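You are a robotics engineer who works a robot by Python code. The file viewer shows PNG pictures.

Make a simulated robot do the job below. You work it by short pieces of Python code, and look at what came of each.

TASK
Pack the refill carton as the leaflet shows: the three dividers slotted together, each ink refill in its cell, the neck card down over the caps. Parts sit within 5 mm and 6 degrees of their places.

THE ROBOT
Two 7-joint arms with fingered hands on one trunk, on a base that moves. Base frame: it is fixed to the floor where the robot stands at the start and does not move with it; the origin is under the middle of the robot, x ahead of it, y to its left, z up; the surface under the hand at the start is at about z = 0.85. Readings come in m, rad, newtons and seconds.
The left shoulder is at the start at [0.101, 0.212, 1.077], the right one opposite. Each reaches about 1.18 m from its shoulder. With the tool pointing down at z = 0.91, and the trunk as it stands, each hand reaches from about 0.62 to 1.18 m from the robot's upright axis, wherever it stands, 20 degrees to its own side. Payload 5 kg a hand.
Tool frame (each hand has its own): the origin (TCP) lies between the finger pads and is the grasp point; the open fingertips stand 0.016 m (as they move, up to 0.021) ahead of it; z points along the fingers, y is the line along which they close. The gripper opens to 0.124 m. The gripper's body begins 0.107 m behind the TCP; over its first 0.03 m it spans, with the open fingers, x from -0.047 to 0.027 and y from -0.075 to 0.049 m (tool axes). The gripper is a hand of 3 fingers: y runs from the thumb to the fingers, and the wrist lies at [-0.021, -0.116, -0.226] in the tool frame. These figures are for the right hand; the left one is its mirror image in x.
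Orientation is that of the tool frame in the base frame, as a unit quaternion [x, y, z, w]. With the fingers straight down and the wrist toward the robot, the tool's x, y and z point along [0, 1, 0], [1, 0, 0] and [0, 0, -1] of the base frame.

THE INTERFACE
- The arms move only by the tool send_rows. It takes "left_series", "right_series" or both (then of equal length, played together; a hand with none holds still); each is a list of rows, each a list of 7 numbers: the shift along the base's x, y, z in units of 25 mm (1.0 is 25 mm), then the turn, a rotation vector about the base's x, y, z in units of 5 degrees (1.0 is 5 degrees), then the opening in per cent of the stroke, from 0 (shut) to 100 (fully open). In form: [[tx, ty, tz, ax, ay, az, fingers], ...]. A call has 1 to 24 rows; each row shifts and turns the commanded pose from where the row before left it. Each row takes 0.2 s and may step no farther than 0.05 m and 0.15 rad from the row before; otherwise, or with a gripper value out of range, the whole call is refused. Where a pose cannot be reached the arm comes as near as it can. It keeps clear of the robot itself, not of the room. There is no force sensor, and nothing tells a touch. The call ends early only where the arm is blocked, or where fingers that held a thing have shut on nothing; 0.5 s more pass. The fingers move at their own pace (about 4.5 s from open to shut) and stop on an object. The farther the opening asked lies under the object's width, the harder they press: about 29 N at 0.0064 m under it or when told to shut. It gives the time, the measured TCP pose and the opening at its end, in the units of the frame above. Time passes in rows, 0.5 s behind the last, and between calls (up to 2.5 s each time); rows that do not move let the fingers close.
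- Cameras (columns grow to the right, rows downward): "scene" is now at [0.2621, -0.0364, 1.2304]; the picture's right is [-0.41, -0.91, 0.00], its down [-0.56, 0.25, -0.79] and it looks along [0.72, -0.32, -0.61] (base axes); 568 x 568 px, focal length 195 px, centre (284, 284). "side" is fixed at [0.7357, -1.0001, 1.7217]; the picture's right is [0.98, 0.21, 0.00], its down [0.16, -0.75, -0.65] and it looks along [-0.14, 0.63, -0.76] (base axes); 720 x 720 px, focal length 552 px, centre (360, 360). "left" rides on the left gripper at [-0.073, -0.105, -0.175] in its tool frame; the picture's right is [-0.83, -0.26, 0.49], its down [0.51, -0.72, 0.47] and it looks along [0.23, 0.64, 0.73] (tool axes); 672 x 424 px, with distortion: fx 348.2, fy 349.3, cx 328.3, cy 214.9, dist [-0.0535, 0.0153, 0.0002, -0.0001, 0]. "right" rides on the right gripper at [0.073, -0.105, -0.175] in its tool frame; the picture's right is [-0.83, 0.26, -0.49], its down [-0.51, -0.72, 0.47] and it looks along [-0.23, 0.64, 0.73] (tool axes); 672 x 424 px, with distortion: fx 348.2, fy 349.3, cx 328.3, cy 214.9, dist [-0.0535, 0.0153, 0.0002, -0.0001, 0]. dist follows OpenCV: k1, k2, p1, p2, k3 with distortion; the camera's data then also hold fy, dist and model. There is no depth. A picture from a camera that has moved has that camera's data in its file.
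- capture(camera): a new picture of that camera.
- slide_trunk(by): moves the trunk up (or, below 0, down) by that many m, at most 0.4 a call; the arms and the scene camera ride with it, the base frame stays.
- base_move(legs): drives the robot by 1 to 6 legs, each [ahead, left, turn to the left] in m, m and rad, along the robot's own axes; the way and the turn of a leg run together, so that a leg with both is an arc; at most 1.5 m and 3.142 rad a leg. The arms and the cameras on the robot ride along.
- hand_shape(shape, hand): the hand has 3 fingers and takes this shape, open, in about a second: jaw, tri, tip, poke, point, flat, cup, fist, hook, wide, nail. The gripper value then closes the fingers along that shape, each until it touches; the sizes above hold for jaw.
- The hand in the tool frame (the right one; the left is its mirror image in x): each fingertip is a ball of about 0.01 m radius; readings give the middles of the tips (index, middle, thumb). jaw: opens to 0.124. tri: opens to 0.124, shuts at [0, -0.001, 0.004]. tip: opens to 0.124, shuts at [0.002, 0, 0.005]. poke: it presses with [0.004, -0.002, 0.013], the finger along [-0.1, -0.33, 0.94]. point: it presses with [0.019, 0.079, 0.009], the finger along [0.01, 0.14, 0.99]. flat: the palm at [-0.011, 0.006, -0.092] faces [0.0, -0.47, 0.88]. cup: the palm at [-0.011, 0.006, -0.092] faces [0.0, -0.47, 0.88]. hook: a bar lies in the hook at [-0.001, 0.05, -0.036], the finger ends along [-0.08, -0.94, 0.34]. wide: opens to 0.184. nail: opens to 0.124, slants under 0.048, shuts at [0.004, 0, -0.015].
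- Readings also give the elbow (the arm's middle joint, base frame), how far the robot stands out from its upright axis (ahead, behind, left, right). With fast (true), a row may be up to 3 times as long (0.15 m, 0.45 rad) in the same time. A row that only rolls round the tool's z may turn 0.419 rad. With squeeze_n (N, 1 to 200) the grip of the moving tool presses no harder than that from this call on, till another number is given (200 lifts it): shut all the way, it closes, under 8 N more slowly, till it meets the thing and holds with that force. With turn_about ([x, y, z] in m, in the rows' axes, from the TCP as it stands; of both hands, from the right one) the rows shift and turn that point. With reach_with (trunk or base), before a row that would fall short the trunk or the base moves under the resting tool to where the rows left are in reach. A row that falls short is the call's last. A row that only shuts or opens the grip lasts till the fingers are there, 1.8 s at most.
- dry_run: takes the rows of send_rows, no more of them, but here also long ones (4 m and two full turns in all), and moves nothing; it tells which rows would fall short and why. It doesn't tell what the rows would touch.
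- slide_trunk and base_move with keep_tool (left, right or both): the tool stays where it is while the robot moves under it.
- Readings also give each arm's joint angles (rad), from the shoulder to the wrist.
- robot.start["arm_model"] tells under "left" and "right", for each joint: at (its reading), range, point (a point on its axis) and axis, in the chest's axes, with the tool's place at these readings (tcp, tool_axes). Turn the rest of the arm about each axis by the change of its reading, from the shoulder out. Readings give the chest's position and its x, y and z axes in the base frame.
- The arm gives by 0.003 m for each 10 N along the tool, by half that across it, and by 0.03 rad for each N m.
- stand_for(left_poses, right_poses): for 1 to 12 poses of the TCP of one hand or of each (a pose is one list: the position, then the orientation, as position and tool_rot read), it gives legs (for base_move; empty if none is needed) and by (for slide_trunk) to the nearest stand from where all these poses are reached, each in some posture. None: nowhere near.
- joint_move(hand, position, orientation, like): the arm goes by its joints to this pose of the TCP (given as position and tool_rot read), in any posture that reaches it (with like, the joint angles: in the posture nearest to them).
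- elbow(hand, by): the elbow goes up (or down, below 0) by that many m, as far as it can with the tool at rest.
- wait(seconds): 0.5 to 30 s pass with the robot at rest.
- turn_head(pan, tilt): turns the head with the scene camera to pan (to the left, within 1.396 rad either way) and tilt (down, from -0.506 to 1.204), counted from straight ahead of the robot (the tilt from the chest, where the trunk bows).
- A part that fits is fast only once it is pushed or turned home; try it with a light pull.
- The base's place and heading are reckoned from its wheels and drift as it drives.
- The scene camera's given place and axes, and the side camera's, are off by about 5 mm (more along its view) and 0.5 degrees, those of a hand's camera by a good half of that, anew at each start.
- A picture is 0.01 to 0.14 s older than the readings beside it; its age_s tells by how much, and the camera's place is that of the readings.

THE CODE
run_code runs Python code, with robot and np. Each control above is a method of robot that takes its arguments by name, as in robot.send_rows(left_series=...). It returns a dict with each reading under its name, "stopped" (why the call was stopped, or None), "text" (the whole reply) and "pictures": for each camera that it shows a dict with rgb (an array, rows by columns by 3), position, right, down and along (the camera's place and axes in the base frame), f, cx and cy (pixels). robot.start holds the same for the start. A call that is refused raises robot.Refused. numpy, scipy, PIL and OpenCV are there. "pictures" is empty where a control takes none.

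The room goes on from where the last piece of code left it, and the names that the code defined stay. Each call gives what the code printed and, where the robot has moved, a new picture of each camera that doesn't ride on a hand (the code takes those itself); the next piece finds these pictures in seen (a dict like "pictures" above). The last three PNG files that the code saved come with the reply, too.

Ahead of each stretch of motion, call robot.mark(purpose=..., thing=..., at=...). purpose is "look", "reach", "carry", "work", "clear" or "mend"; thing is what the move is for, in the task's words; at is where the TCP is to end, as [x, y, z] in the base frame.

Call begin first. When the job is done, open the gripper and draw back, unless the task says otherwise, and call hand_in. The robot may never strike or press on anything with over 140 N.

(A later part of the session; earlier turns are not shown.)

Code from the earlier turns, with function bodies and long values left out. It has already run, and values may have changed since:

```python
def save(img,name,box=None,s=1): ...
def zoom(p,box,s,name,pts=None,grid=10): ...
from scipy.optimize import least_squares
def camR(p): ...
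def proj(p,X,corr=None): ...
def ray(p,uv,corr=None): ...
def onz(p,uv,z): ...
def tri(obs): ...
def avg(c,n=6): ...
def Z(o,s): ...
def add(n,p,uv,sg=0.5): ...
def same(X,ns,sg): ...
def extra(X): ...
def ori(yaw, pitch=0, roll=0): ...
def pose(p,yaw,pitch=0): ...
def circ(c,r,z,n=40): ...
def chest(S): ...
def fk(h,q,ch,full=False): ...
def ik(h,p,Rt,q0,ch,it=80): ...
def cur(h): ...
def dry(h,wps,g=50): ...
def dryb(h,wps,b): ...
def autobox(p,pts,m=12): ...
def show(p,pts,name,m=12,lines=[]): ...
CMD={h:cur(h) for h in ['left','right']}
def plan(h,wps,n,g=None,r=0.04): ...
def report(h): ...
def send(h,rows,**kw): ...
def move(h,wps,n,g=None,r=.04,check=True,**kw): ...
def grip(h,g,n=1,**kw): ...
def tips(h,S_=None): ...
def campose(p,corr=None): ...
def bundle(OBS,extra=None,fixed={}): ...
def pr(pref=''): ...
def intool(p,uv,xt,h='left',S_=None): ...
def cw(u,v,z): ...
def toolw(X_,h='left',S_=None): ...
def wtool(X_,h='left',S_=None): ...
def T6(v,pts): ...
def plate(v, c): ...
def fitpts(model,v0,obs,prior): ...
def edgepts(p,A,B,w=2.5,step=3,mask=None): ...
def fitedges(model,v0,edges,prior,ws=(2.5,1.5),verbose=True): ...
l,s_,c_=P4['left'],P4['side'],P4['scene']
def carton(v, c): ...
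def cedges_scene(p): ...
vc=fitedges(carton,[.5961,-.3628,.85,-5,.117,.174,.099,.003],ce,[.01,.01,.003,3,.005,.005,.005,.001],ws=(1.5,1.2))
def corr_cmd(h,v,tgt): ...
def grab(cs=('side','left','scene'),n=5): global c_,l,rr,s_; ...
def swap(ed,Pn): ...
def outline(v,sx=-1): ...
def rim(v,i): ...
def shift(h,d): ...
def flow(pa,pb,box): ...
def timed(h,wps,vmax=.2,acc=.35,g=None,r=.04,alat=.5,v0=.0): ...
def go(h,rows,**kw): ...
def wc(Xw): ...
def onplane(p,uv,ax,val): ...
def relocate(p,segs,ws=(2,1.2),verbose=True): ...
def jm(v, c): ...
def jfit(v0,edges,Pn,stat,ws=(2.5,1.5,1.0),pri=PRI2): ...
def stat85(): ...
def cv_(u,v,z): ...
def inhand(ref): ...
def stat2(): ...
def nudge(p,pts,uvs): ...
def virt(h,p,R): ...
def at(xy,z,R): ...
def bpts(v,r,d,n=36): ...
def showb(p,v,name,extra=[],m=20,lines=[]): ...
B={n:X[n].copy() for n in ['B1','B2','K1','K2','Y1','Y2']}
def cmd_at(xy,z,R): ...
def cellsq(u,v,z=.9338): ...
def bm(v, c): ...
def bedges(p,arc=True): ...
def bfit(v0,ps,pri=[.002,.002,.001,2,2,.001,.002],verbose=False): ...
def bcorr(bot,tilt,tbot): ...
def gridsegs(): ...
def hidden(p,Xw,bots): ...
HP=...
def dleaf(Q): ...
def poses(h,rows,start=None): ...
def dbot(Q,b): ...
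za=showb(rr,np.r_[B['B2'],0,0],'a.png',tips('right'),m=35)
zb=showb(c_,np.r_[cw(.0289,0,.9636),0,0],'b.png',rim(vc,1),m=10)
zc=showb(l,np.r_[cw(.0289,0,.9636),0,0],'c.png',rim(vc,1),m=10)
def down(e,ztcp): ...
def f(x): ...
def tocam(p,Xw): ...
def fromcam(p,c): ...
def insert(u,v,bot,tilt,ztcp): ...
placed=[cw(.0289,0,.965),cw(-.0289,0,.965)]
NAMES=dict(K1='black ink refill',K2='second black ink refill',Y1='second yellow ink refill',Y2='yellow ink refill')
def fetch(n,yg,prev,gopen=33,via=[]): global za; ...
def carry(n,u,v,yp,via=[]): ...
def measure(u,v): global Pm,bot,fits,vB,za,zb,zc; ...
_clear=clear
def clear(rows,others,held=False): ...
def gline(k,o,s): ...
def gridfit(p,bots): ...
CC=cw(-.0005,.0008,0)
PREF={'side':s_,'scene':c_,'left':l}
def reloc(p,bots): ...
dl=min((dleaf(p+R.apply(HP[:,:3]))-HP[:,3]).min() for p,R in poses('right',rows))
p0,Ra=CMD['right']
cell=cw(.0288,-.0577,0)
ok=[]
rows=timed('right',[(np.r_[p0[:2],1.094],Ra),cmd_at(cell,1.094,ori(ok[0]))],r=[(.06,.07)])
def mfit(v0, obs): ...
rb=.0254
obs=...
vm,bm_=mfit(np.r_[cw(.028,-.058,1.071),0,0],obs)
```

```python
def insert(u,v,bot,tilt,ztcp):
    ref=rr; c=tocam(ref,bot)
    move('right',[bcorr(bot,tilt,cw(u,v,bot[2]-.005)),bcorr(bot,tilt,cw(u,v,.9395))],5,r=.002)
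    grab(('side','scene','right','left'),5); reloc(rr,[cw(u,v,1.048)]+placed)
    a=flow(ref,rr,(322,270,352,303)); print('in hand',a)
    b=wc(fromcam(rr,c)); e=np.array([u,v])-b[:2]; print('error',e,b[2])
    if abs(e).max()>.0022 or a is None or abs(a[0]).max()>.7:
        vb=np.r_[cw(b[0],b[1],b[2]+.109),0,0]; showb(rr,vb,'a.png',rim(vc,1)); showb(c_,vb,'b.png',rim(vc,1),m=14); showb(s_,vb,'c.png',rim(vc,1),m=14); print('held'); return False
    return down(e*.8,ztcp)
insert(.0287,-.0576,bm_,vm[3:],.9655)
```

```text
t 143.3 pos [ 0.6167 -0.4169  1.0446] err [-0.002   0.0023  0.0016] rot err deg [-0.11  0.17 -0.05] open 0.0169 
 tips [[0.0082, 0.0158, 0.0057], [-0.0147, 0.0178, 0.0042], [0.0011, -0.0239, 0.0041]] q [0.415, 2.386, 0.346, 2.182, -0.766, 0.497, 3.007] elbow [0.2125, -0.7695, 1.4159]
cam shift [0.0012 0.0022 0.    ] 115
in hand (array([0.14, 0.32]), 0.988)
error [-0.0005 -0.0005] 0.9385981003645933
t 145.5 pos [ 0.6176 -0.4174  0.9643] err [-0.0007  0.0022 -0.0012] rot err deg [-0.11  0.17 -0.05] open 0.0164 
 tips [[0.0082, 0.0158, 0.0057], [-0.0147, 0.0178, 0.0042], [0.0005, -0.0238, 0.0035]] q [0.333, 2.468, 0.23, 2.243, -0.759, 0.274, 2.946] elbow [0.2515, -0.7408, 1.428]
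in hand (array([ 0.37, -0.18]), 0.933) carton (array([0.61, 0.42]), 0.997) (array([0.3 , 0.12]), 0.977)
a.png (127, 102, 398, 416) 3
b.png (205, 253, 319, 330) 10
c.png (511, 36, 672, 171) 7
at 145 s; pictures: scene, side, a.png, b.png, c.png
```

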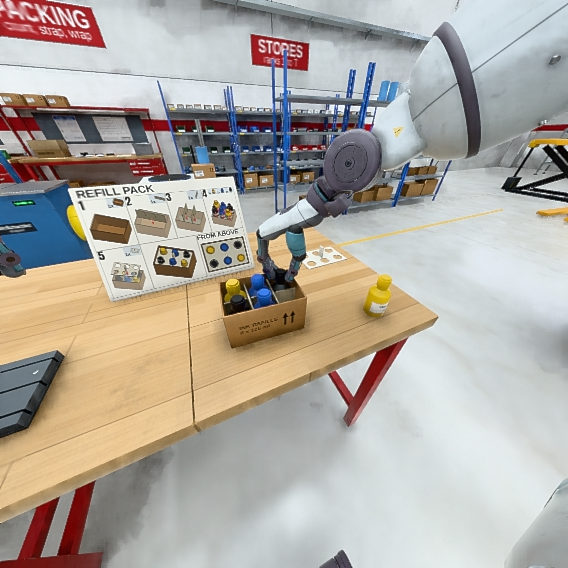

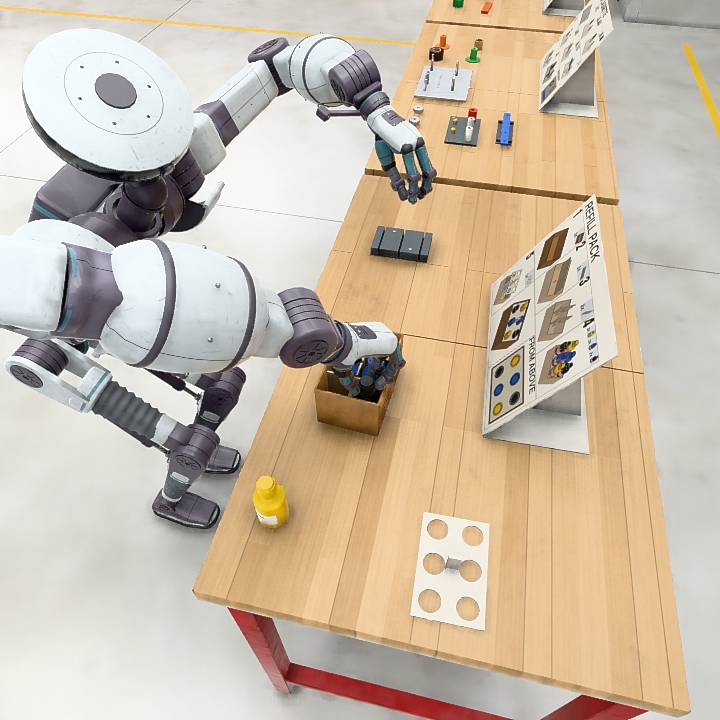

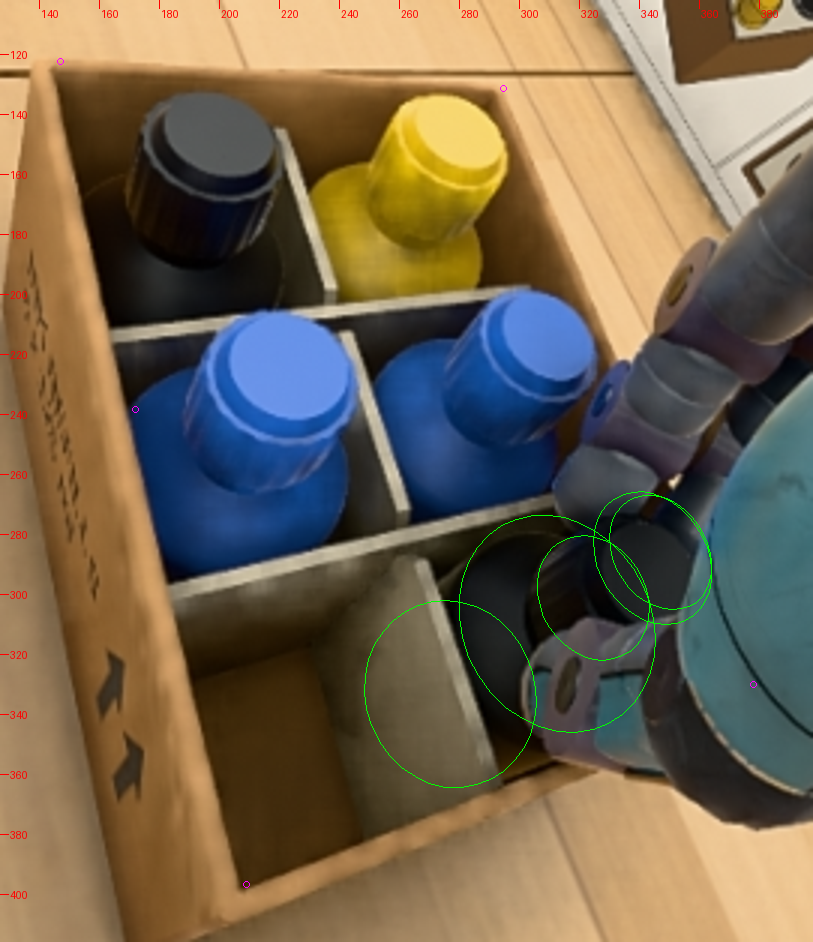

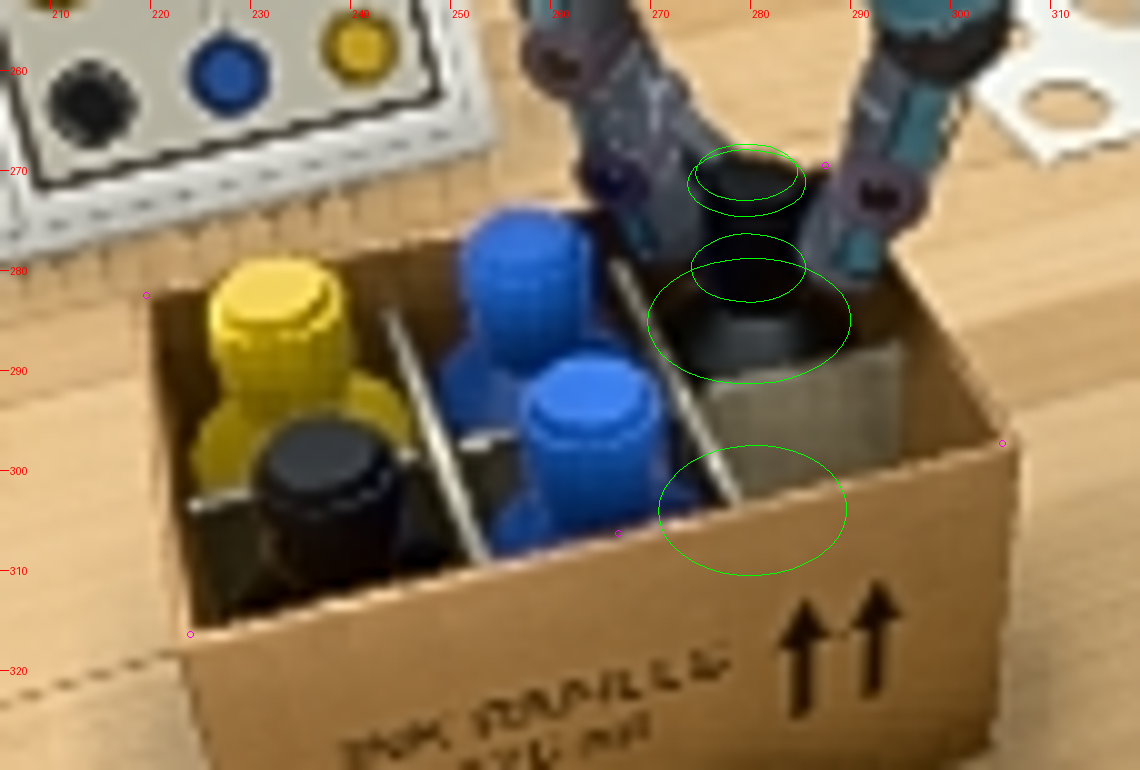

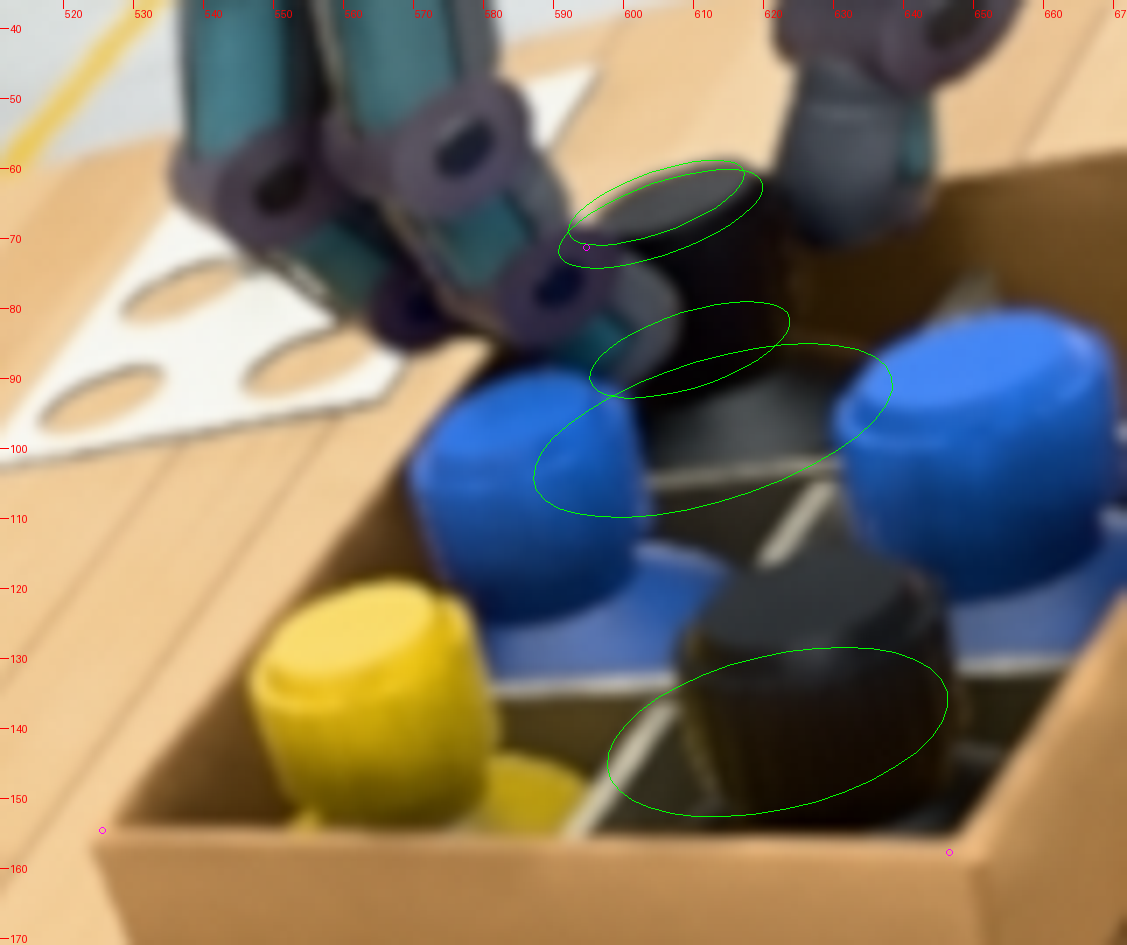

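```python
B['K2']=cw(.0287,-.0576,.965); placed.append(B['K2'])
ERR=np.array([-.001,.001,0])
fetch('Y1',85,NAMES['K2'],gopen=30)
for c,p in (('side',s_),('scene',c_),('left',l)): print(c,gridfit(p,placed))
print('carton side',flow(PREF['side'],s_,(310,395,385,440)),flow(PREF['side'],s_,(380,325,412,400)))
```

```text
t 147.0 pos [ 0.6172 -0.4176  0.9657] err [-0.0011  0.002   0.0002] rot err deg [-0.22  0.22 -0.15] open 0.0383 
 tips [[0.0089, 0.0284, 0.0049], [-0.0149, 0.0285, 0.0042], [0.0002, -0.0313, 0.0033]] q [0.335, 2.468, 0.232, 2.243, -0.759, 0.278, 2.946] elbow [0.2501, -0.7397, 1.4278]
17 rows
t 150.7 pos [ 0.5049 -0.6395  0.9557] err [-0.0007  0.0019 -0.0008] rot err deg [-0.23 -0.1  -0.16] open 0.048 
 tips [[0.0089, 0.0335, 0.0049], [-0.0169, 0.0337, 0.0055], [0.0001, -0.0349, 0.0033]] q [1.038, 1.733, -0.267, 2.08, -0.813, 1.29, 2.054] elbow [0.1048, -0.9189, 1.1541]
a.png (211, 205, 400, 395) 5
cap in tool [-0.0028 -0.0004 -0.0049]
b.png box (203, 253, 321, 332) scale 9
c.png box (509, 34, 672, 173) scale 7
carton (array([0.46, 0.64]), 0.996) (array([0.16, 0.23]), 0.978)
side {'L': (-0.0006, -0.01, 60), 'P': (0.0279, 0.055, 15), 'M': (-0.0292, 0.028, 33)}
scene {'L': (-0.0008, 0.01, 27), 'P': (0.0283, 0.04, 46), 'M': (-0.0288, 0.028, 46)}
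left {'L': (-0.0002, -0.01, 17), 'P': (0.0265, 0.05, 12), 'M': (-0.0304, 0.023, 9)}
carton side (array([-0.04,  0.11]), 0.968) (array([ 0.38, -0.35]), 0.863)
at 151 s; pictures: scene, side, a.png, b.png, c.png
```

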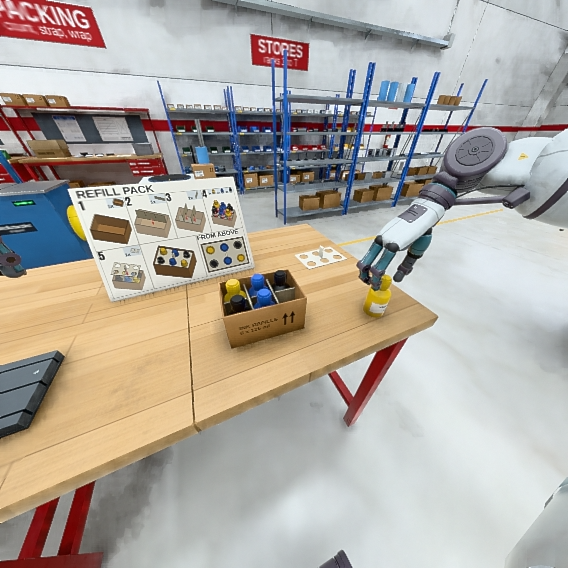

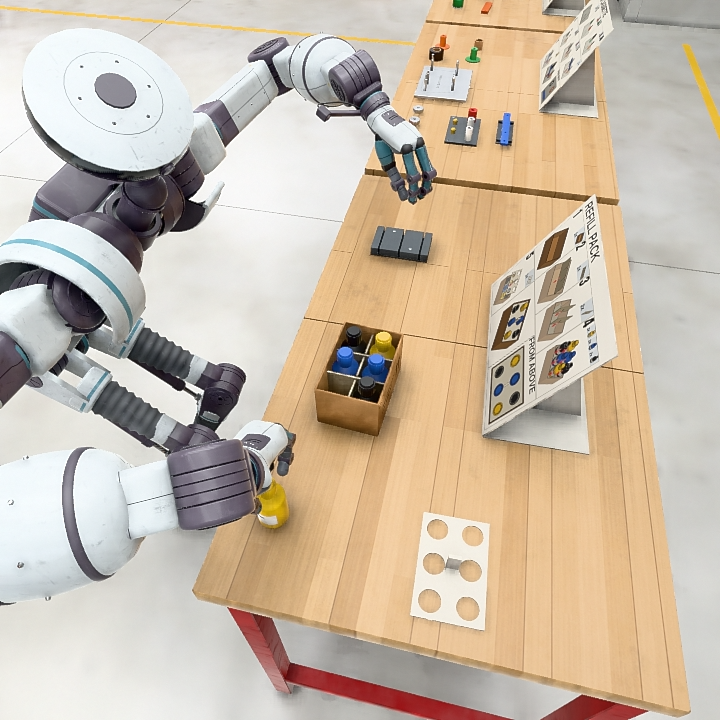

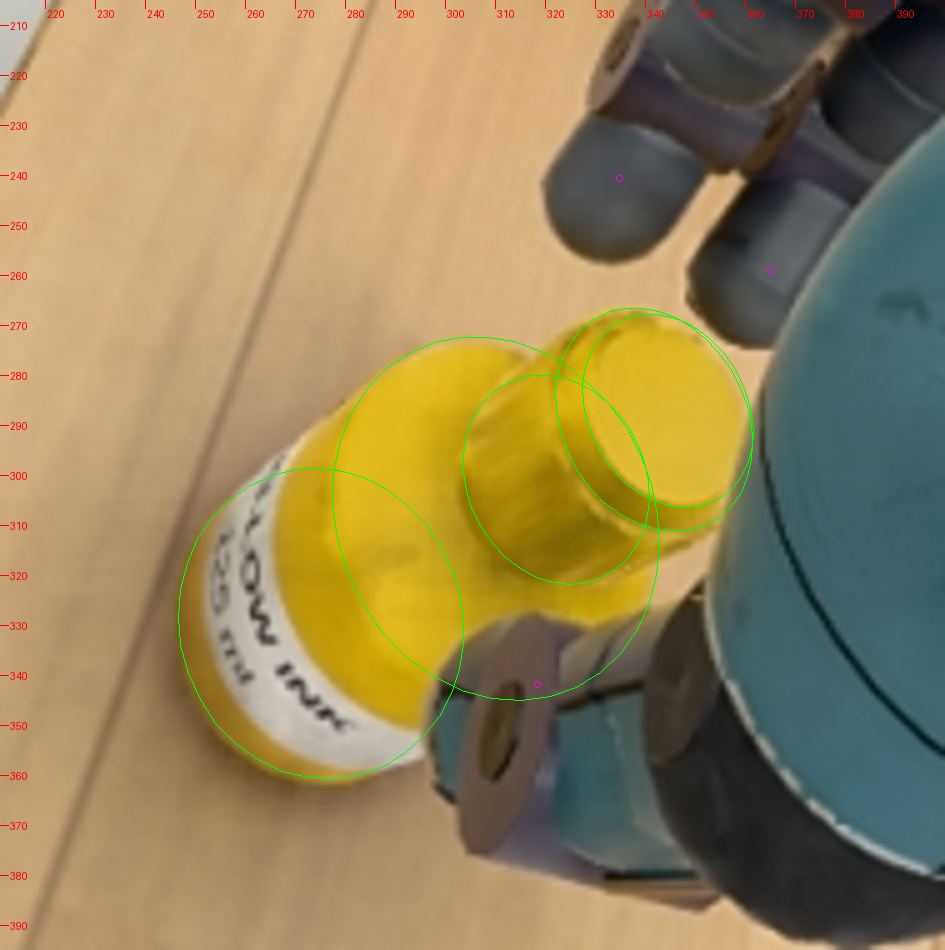

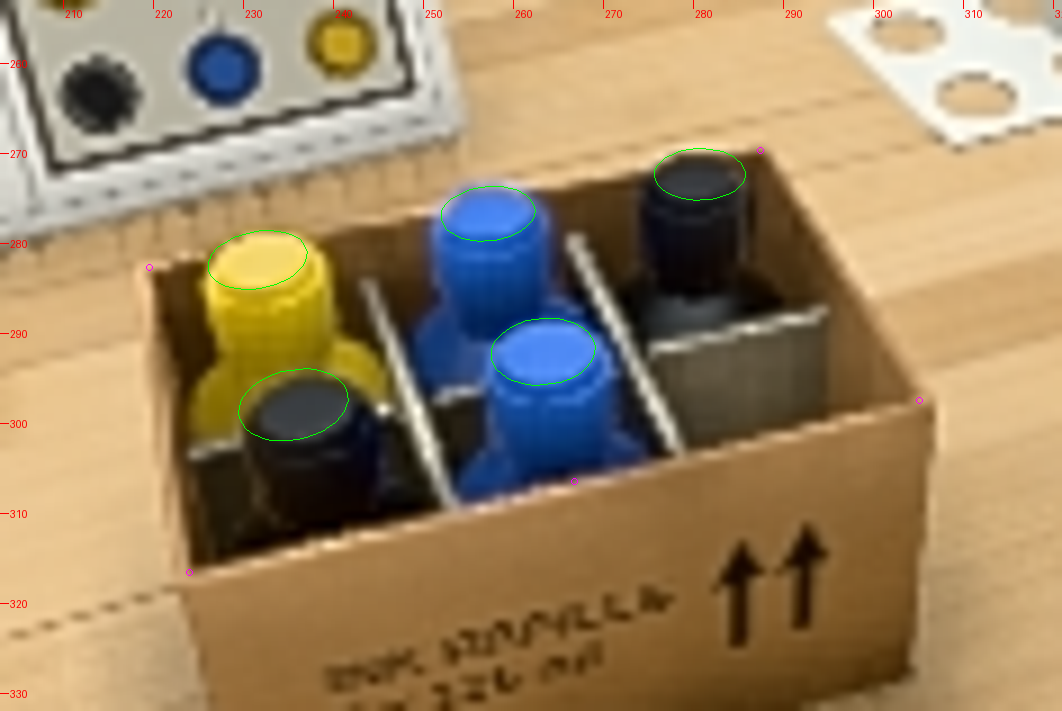

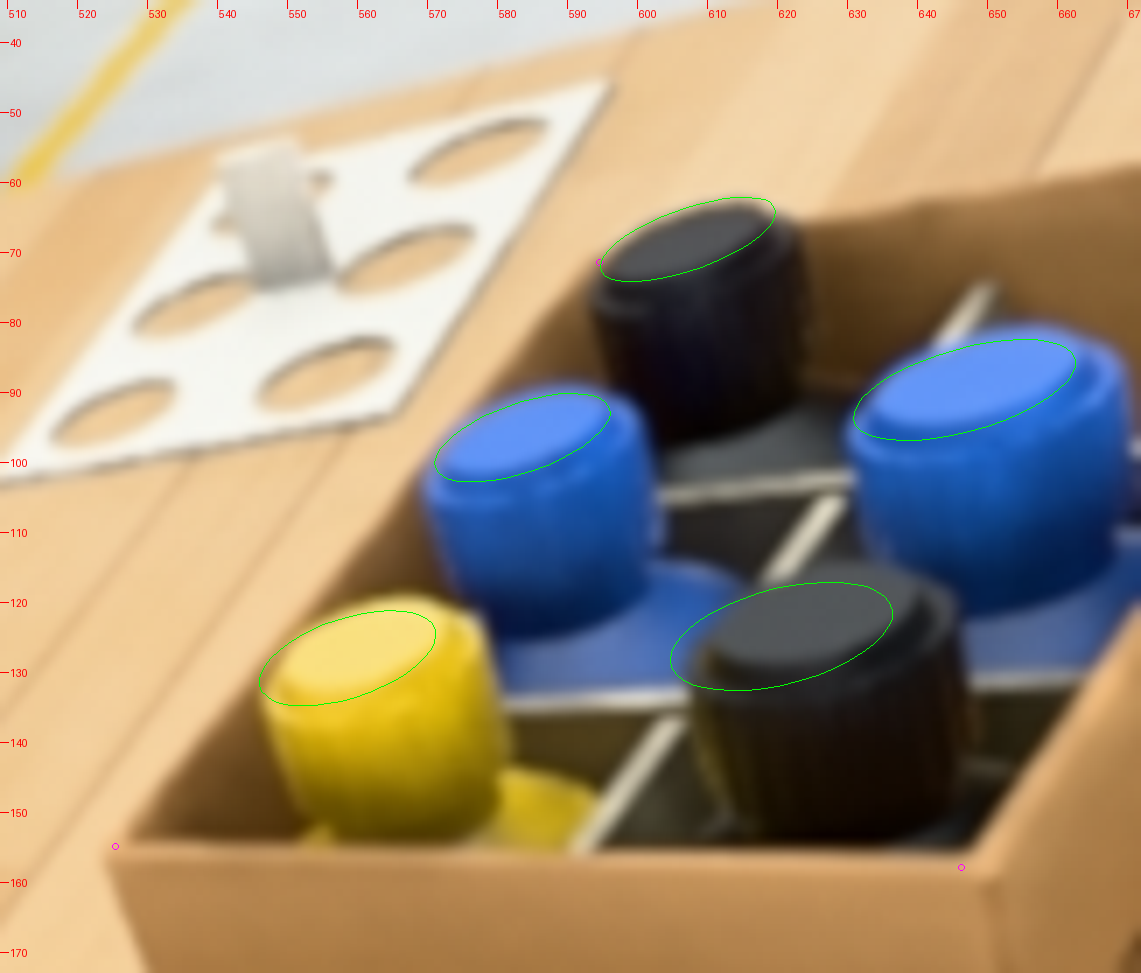

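```python
GR=dict(L=[.0001,-.005],P=[.0283,.042],M=[-.0288,.028]); ERR=np.array([-.0006,.002,.0001])
carry('Y1',-.0287,-.0578,125)
```

```text
t 152.7 pos [ 0.5049 -0.6396  0.9557] err [-0.0007  0.0018 -0.0008] rot err deg [-0.23 -0.1  -0.16] open 0.022 
 tips [[0.0086, 0.0191, 0.0044], [-0.0164, 0.0191, 0.0052], [-0.0004, -0.0233, 0.0023]] q [1.04, 1.733, -0.267, 2.082, -0.813, 1.29, 2.054] elbow [0.1048, -0.9189, 1.1541]
leaflet 0.271 at 16 end 0.271 bottles 0.017 at 15 of 17
17 rows
t 156.4 pos [ 0.5578 -0.419   1.0648] err [-0.0016  0.0009 -0.0011] rot err deg [-0.07 -0.14 -0.2 ] open 0.0198 
 tips [[0.0084, 0.0179, 0.0047], [-0.0164, 0.0175, 0.0047], [-0.0004, -0.0233, 0.0023]] q [0.117, 2.349, 0.67, 1.927, -0.288, 1.312, 1.539] elbow [0.2972, -0.7717, 1.3679]
cam shift [-0.0014 -0.0002  0.    ] 14
top [-0.0283 -0.0596  1.0689] bottom [-0.029  -0.0582  0.961 ] tilt [0.7692 0.3234] r,h [0.0259 0.1079]
top [-0.0281 -0.0584  1.0691] bottom [-0.0294 -0.0588  0.9613] tilt [-0.1596  0.6976] r,h [0.0257 0.1078]
top [-0.0297 -0.0585  1.0697] bottom [-0.0301 -0.0587  0.9621] tilt [-0.0867  0.199 ] r,h [0.0257 0.1076]
top [-0.0282 -0.0596  1.069 ] bottom [-0.029  -0.0585  0.9611] tilt [0.6117 0.3945] r,h [0.0258 0.1079]
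a.png (204, 235, 436, 424) 4
b.png (209, 228, 315, 326) 10
c.png (306, 312, 412, 413) 9
at 156 s; pictures: scene, side, a.png, b.png, c.png
```

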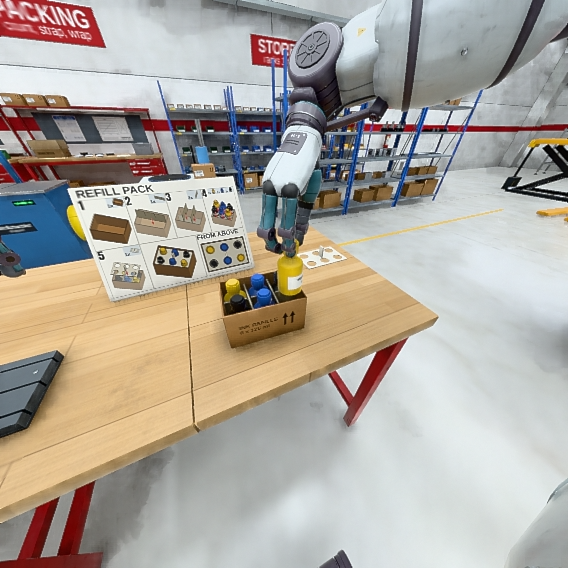

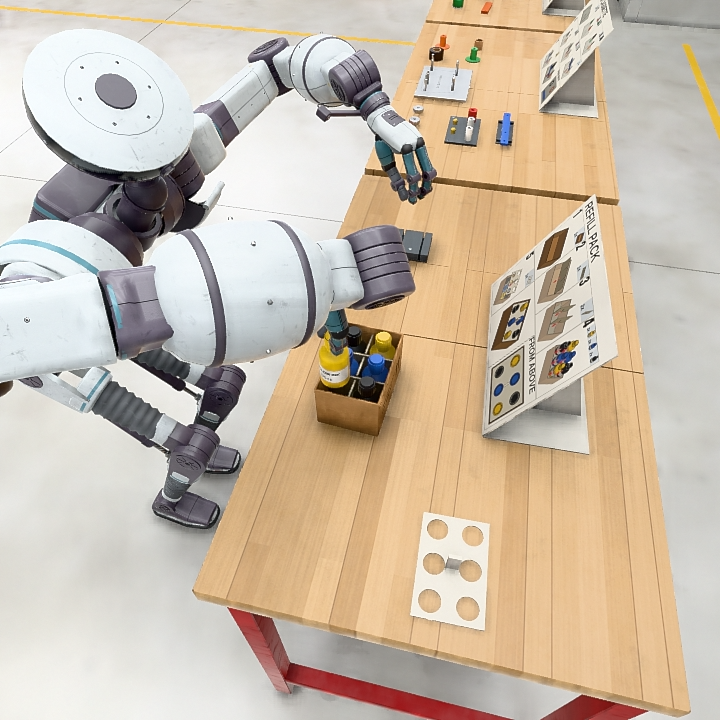

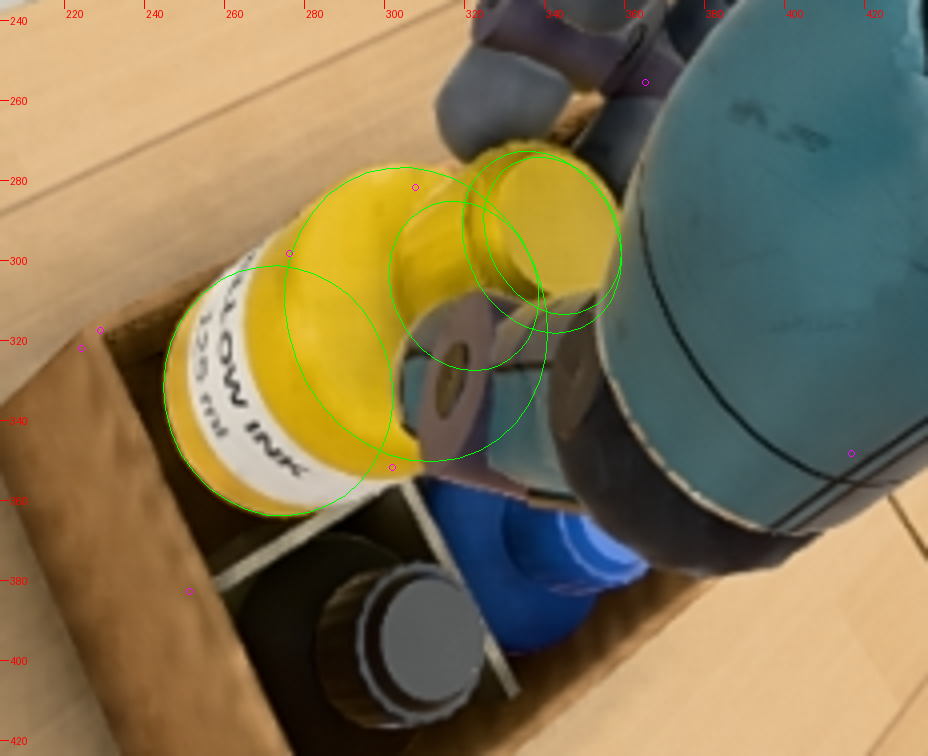

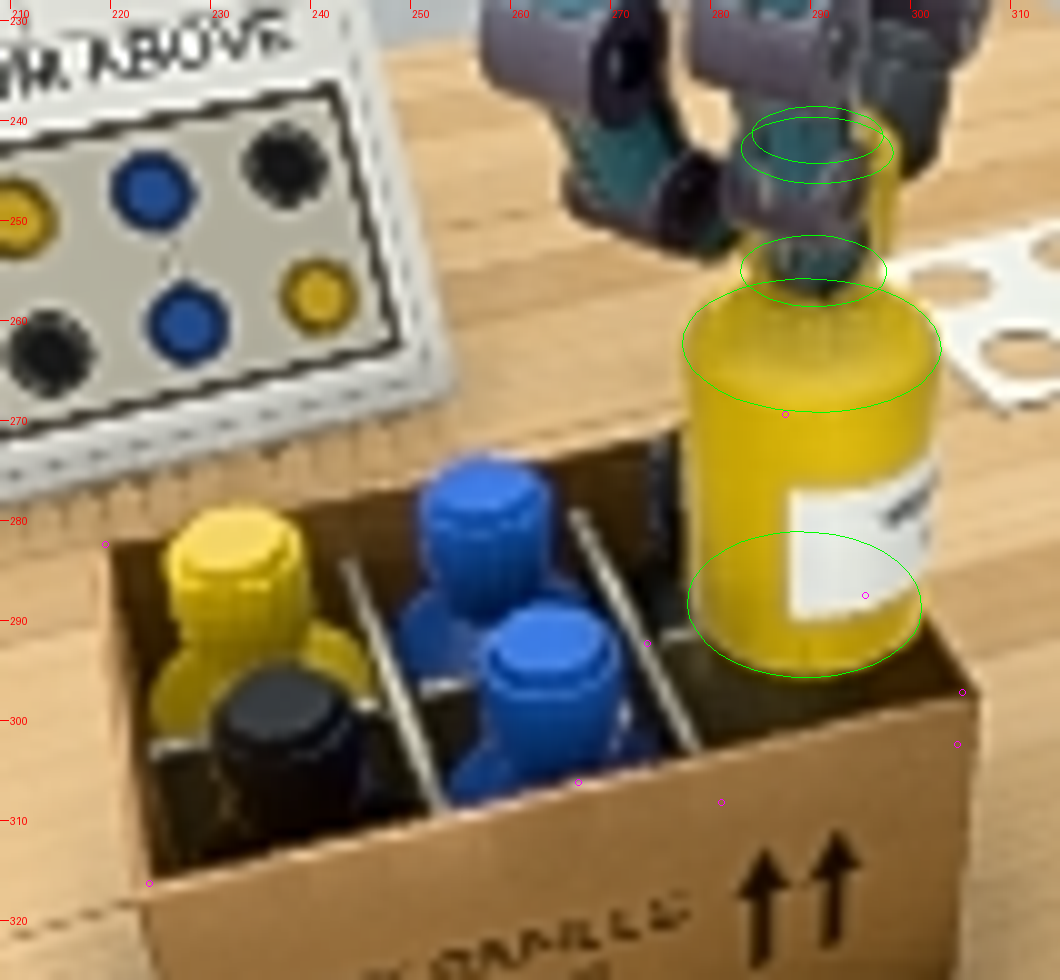

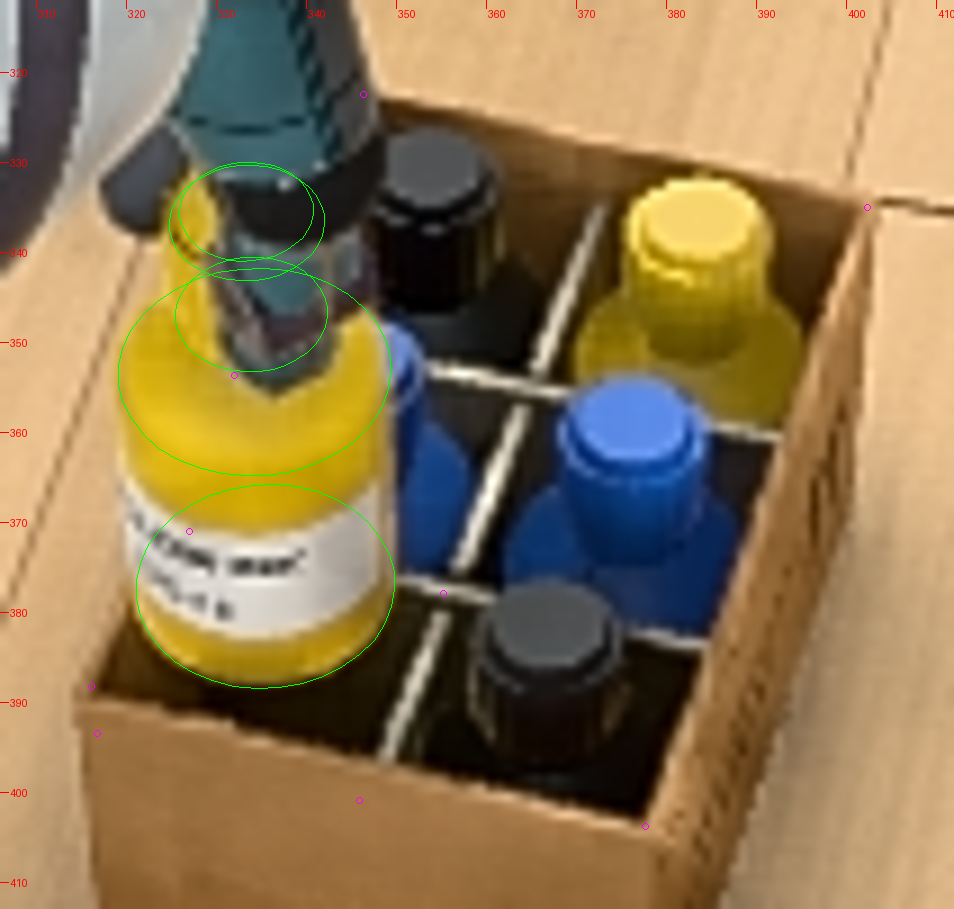

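```python
insert(-.0286,-.0577,cw(-.0292,-.0585,.9611),[0,.4],.965)
```

```text
t 157.7 pos [ 0.5587 -0.4197  1.0441] err [-0.0007 -0.0006 -0.0002] rot err deg [-0.04  0.15 -0.2 ] open 0.0198 
 tips [[0.0084, 0.0179, 0.0047], [-0.0164, 0.0175, 0.0047], [-0.0004, -0.0233, 0.0023]] q [0.087, 2.339, 0.67, 1.948, -0.316, 1.281, 1.538] elbow [0.3081, -0.7779, 1.3581]
cam shift [-0.0002 -0.001   0.    ] 9
in hand (array([0.05, 0.02]), 0.996)
error [0.0006 0.0013] 0.9418427646200176
t 159.8 pos [ 0.5599 -0.4163  0.9649] err [-0.      0.0018 -0.0001] rot err deg [-0.04  0.15 -0.2 ] open 0.0201 
 tips [[0.0084, 0.0179, 0.0047], [-0.0164, 0.0175, 0.0047], [-0.0004, -0.0233, 0.0023]] q [-0.007, 2.332, 0.628, 2.007, -0.384, 1.152, 1.494] elbow [0.33, -0.781, 1.3343]
in hand (array([ 0.17, -0.03]), 0.942) carton (array([0.64, 0.57]), 0.997) (array([0.19, 0.35]), 0.971)
a.png (228, 194, 513, 424) 4
b.png (205, 255, 319, 341) 10
c.png (511, 32, 672, 171) 7
at 160 s; pictures: scene, side, a.png, b.png, c.png
```

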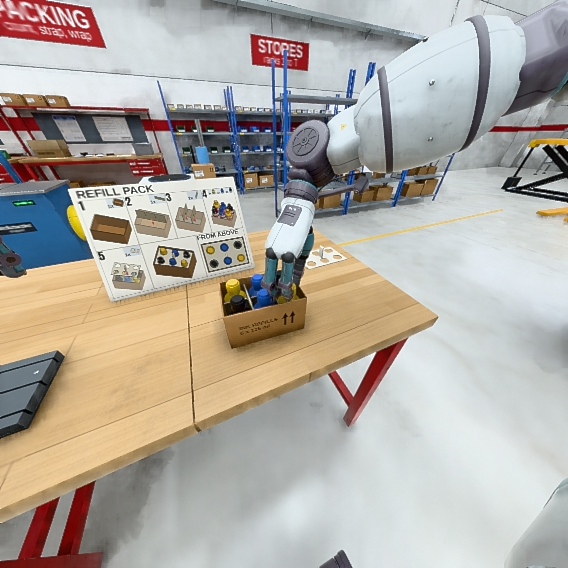

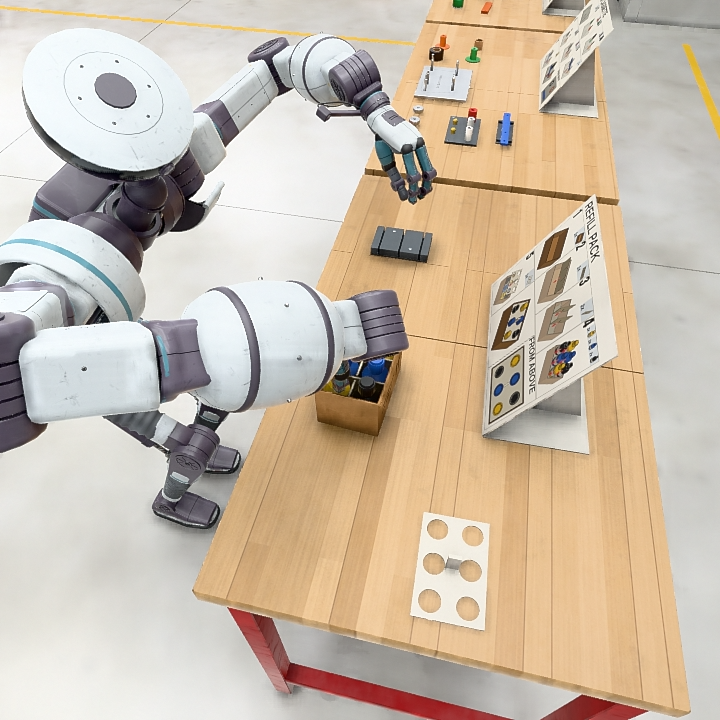

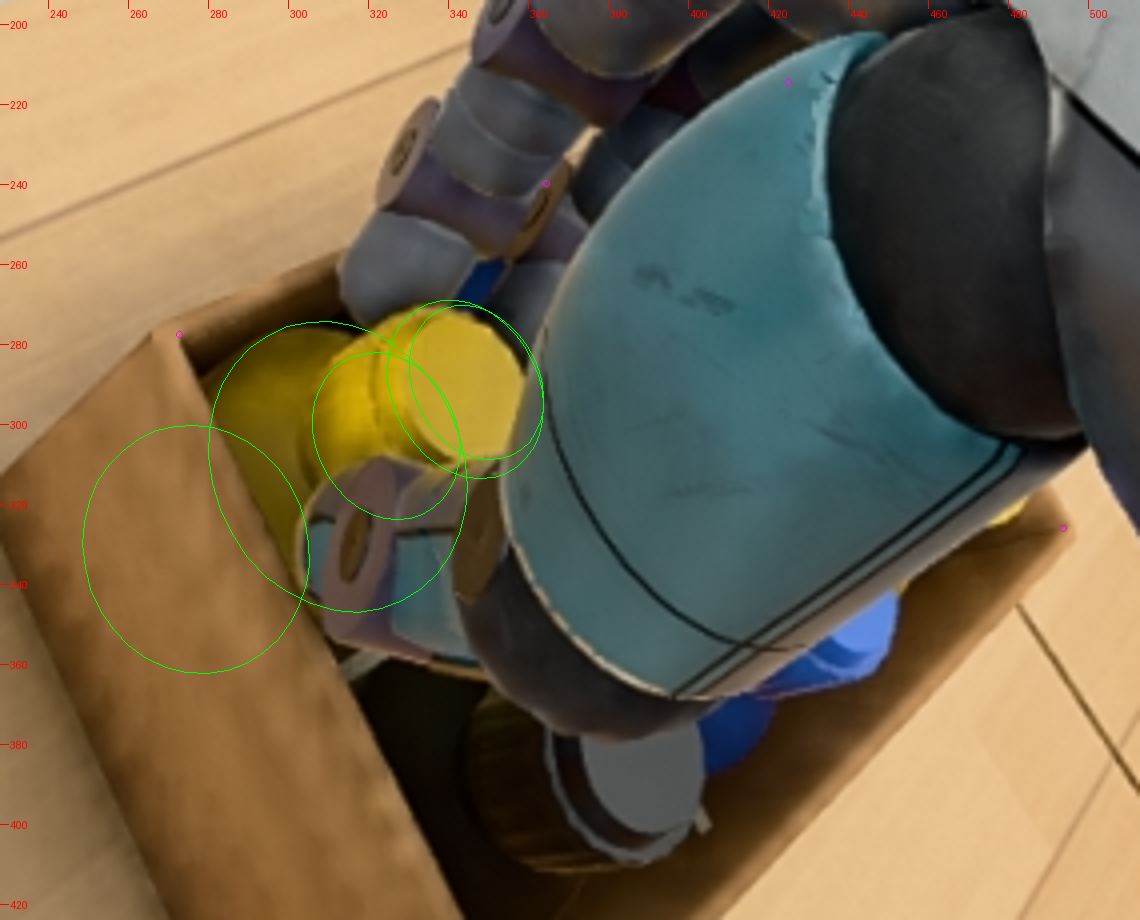

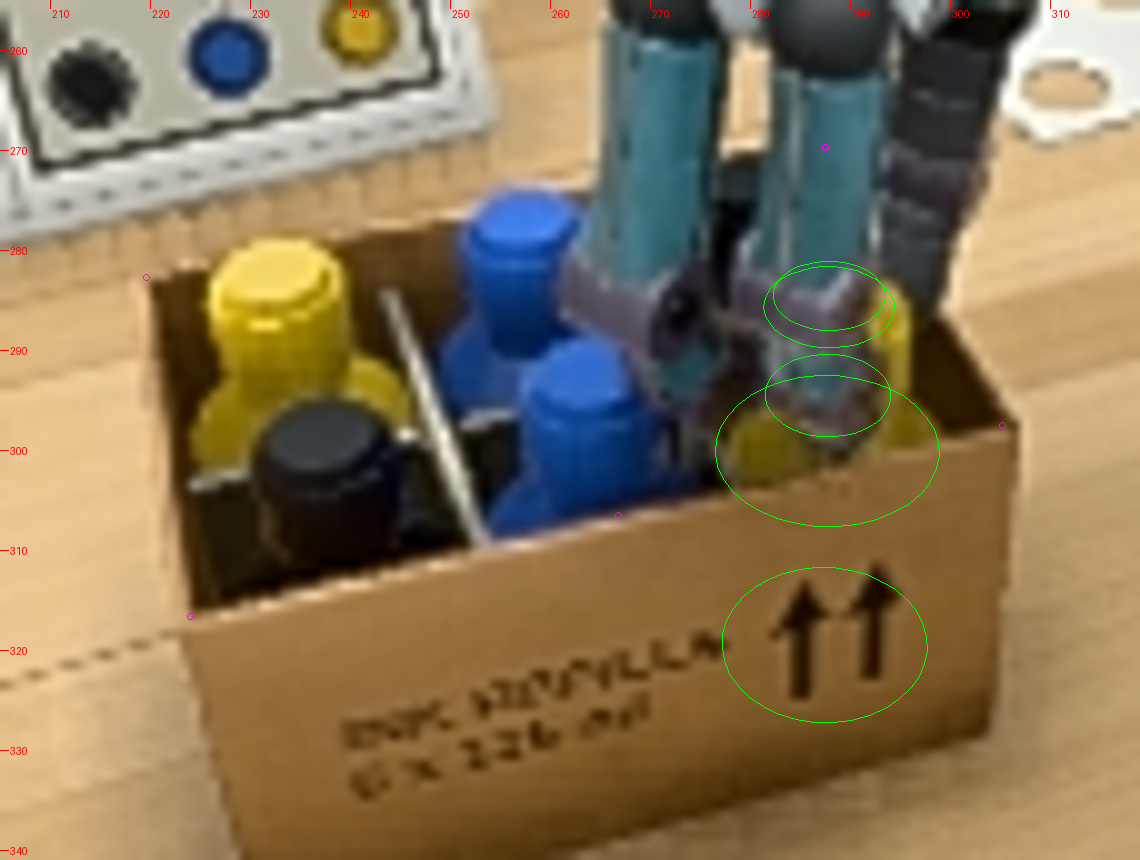

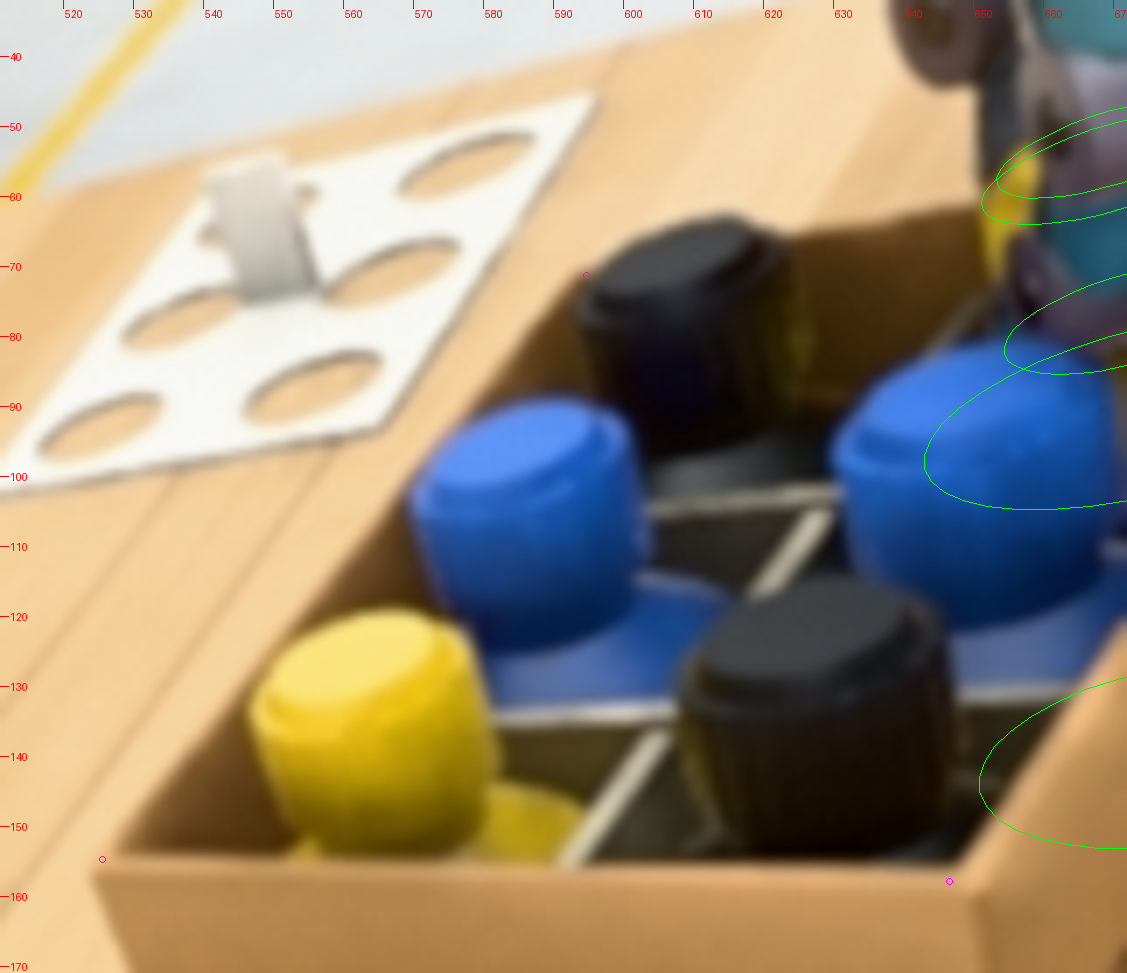

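```python
B['Y1']=cw(-.0287,-.0577,.965); placed.append(B['Y1'])
ERR=np.array([-.0008,.0015,0]); TAB=np.array([.8068,-.6664,.8935]); OFF=np.array([-.0035,-.0008,0])
p0,Ra=CMD['right']
wp=[(np.r_[p0[:2],1.012],Ra),cmd_at(TAB,.985,ori(91)),cmd_at(TAB,.922,ori(91))]
t=dry('right',wp+[cmd_at(TAB,.89,ori(91)),cmd_at(TAB,1.04,ori(91)),cmd_at(CC,1.04,ori(85)),cmd_at(CC,.974,ori(85))]); print(t); assert t.startswith('every')
rows=timed('right',wp,r=[(.025,.06),(.1,.055)],vmax=.2,g=[30]*4+[21])
robot.mark(purpose='clear',thing=NAMES['Y1'],at=[float(a) for a in wp[0][0]])
grip('right',30)
robot.mark(purpose='reach',thing='neck card',at=[float(a) for a in at(TAB,.8905,ori(91))[0]])
go('right',rows)
P40=grab(('side','scene','right','left'),8)
def cardpt(v,c): return T6(v,np.array(c,float))
HOLES=[(a*.0287,b*.0574) for a in (-1,1) for b in (-1,0,1)]
def cardlines(v,tab=True):
    L=[cardpt(v,[[-.055,-.0832,0],[-.055,.0832,0],[.055,.0832,0],[.055,-.0832,0],[-.055,-.0832,0]])]+[cardpt(v,circ(h,.0175,0)) for h in HOLES]
    if tab: L+=[cardpt(v,[[-.0105,-.004,z_],[-.0105,.004,z_],[.0105,.004,z_],[.0105,-.004,z_],[-.0105,-.004,z_]]) for z_ in (0,.042)]
    return L
def showl(p,L,name,m=14,pts=[]):
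    b,s=autobox(p,np.concatenate(L),m); print(name,b,s); zoom(p,b,s,name,[proj(p,np.array(x)) for x in L]+[proj(p,x) for x in pts],grid=10 if s>4 else 20); return Z(b[:2],s)
vk=np.r_[TAB[:2],.8517,1,0,0]
za=showl(rr,cardlines(vk),'a.png')
L=[circ(b,.012,b[2]) for b in placed]
zb=show(c_,rim(vc,1),'b.png',m=16,lines=L); zc=show(s_,rim(vc,1),'c.png',m=12,lines=L)
```

```text
every row is in reach
right fingertips at the last pose, as now bent (base frame): [[0.585, -0.344, 0.968], [0.61, -0.346, 0.968], [0.59, -0.386, 0.971]]
t 161.9 pos [ 0.5593 -0.4163  0.9639] err [-0.0006  0.0018 -0.0011] rot err deg [-0.01  0.04 -0.2 ] open 0.0361 
 tips [[0.008, 0.0262, 0.0038], [-0.0167, 0.0284, 0.004], [0.0011, -0.0204, 0.0016]] q [-0.003, 2.332, 0.628, 2.009, -0.386, 1.15, 1.492] elbow [0.3307, -0.778, 1.3354]
18 rows
t 165.9 pos [ 0.8044 -0.6675  0.923 ] err [ 0.0003 -0.0003  0.001 ] rot err deg [ 0.   -0.11  0.15] open 0.0269 
 tips [[0.008, 0.0234, 0.0051], [-0.0162, 0.0231, 0.0048], [-0.0011, -0.0241, 0.0037]] q [-0.305, 2.335, 0.543, 1.187, -0.283, 1.309, 1.424] elbow [0.3979, -0.7816, 1.2569]
a.png (151, 191, 383, 424) 4
b.png box (203, 253, 321, 332) scale 9
c.png box (304, 310, 414, 415) scale 9
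at 166 s; pictures: scene, side, a.png, b.png, c.png
```

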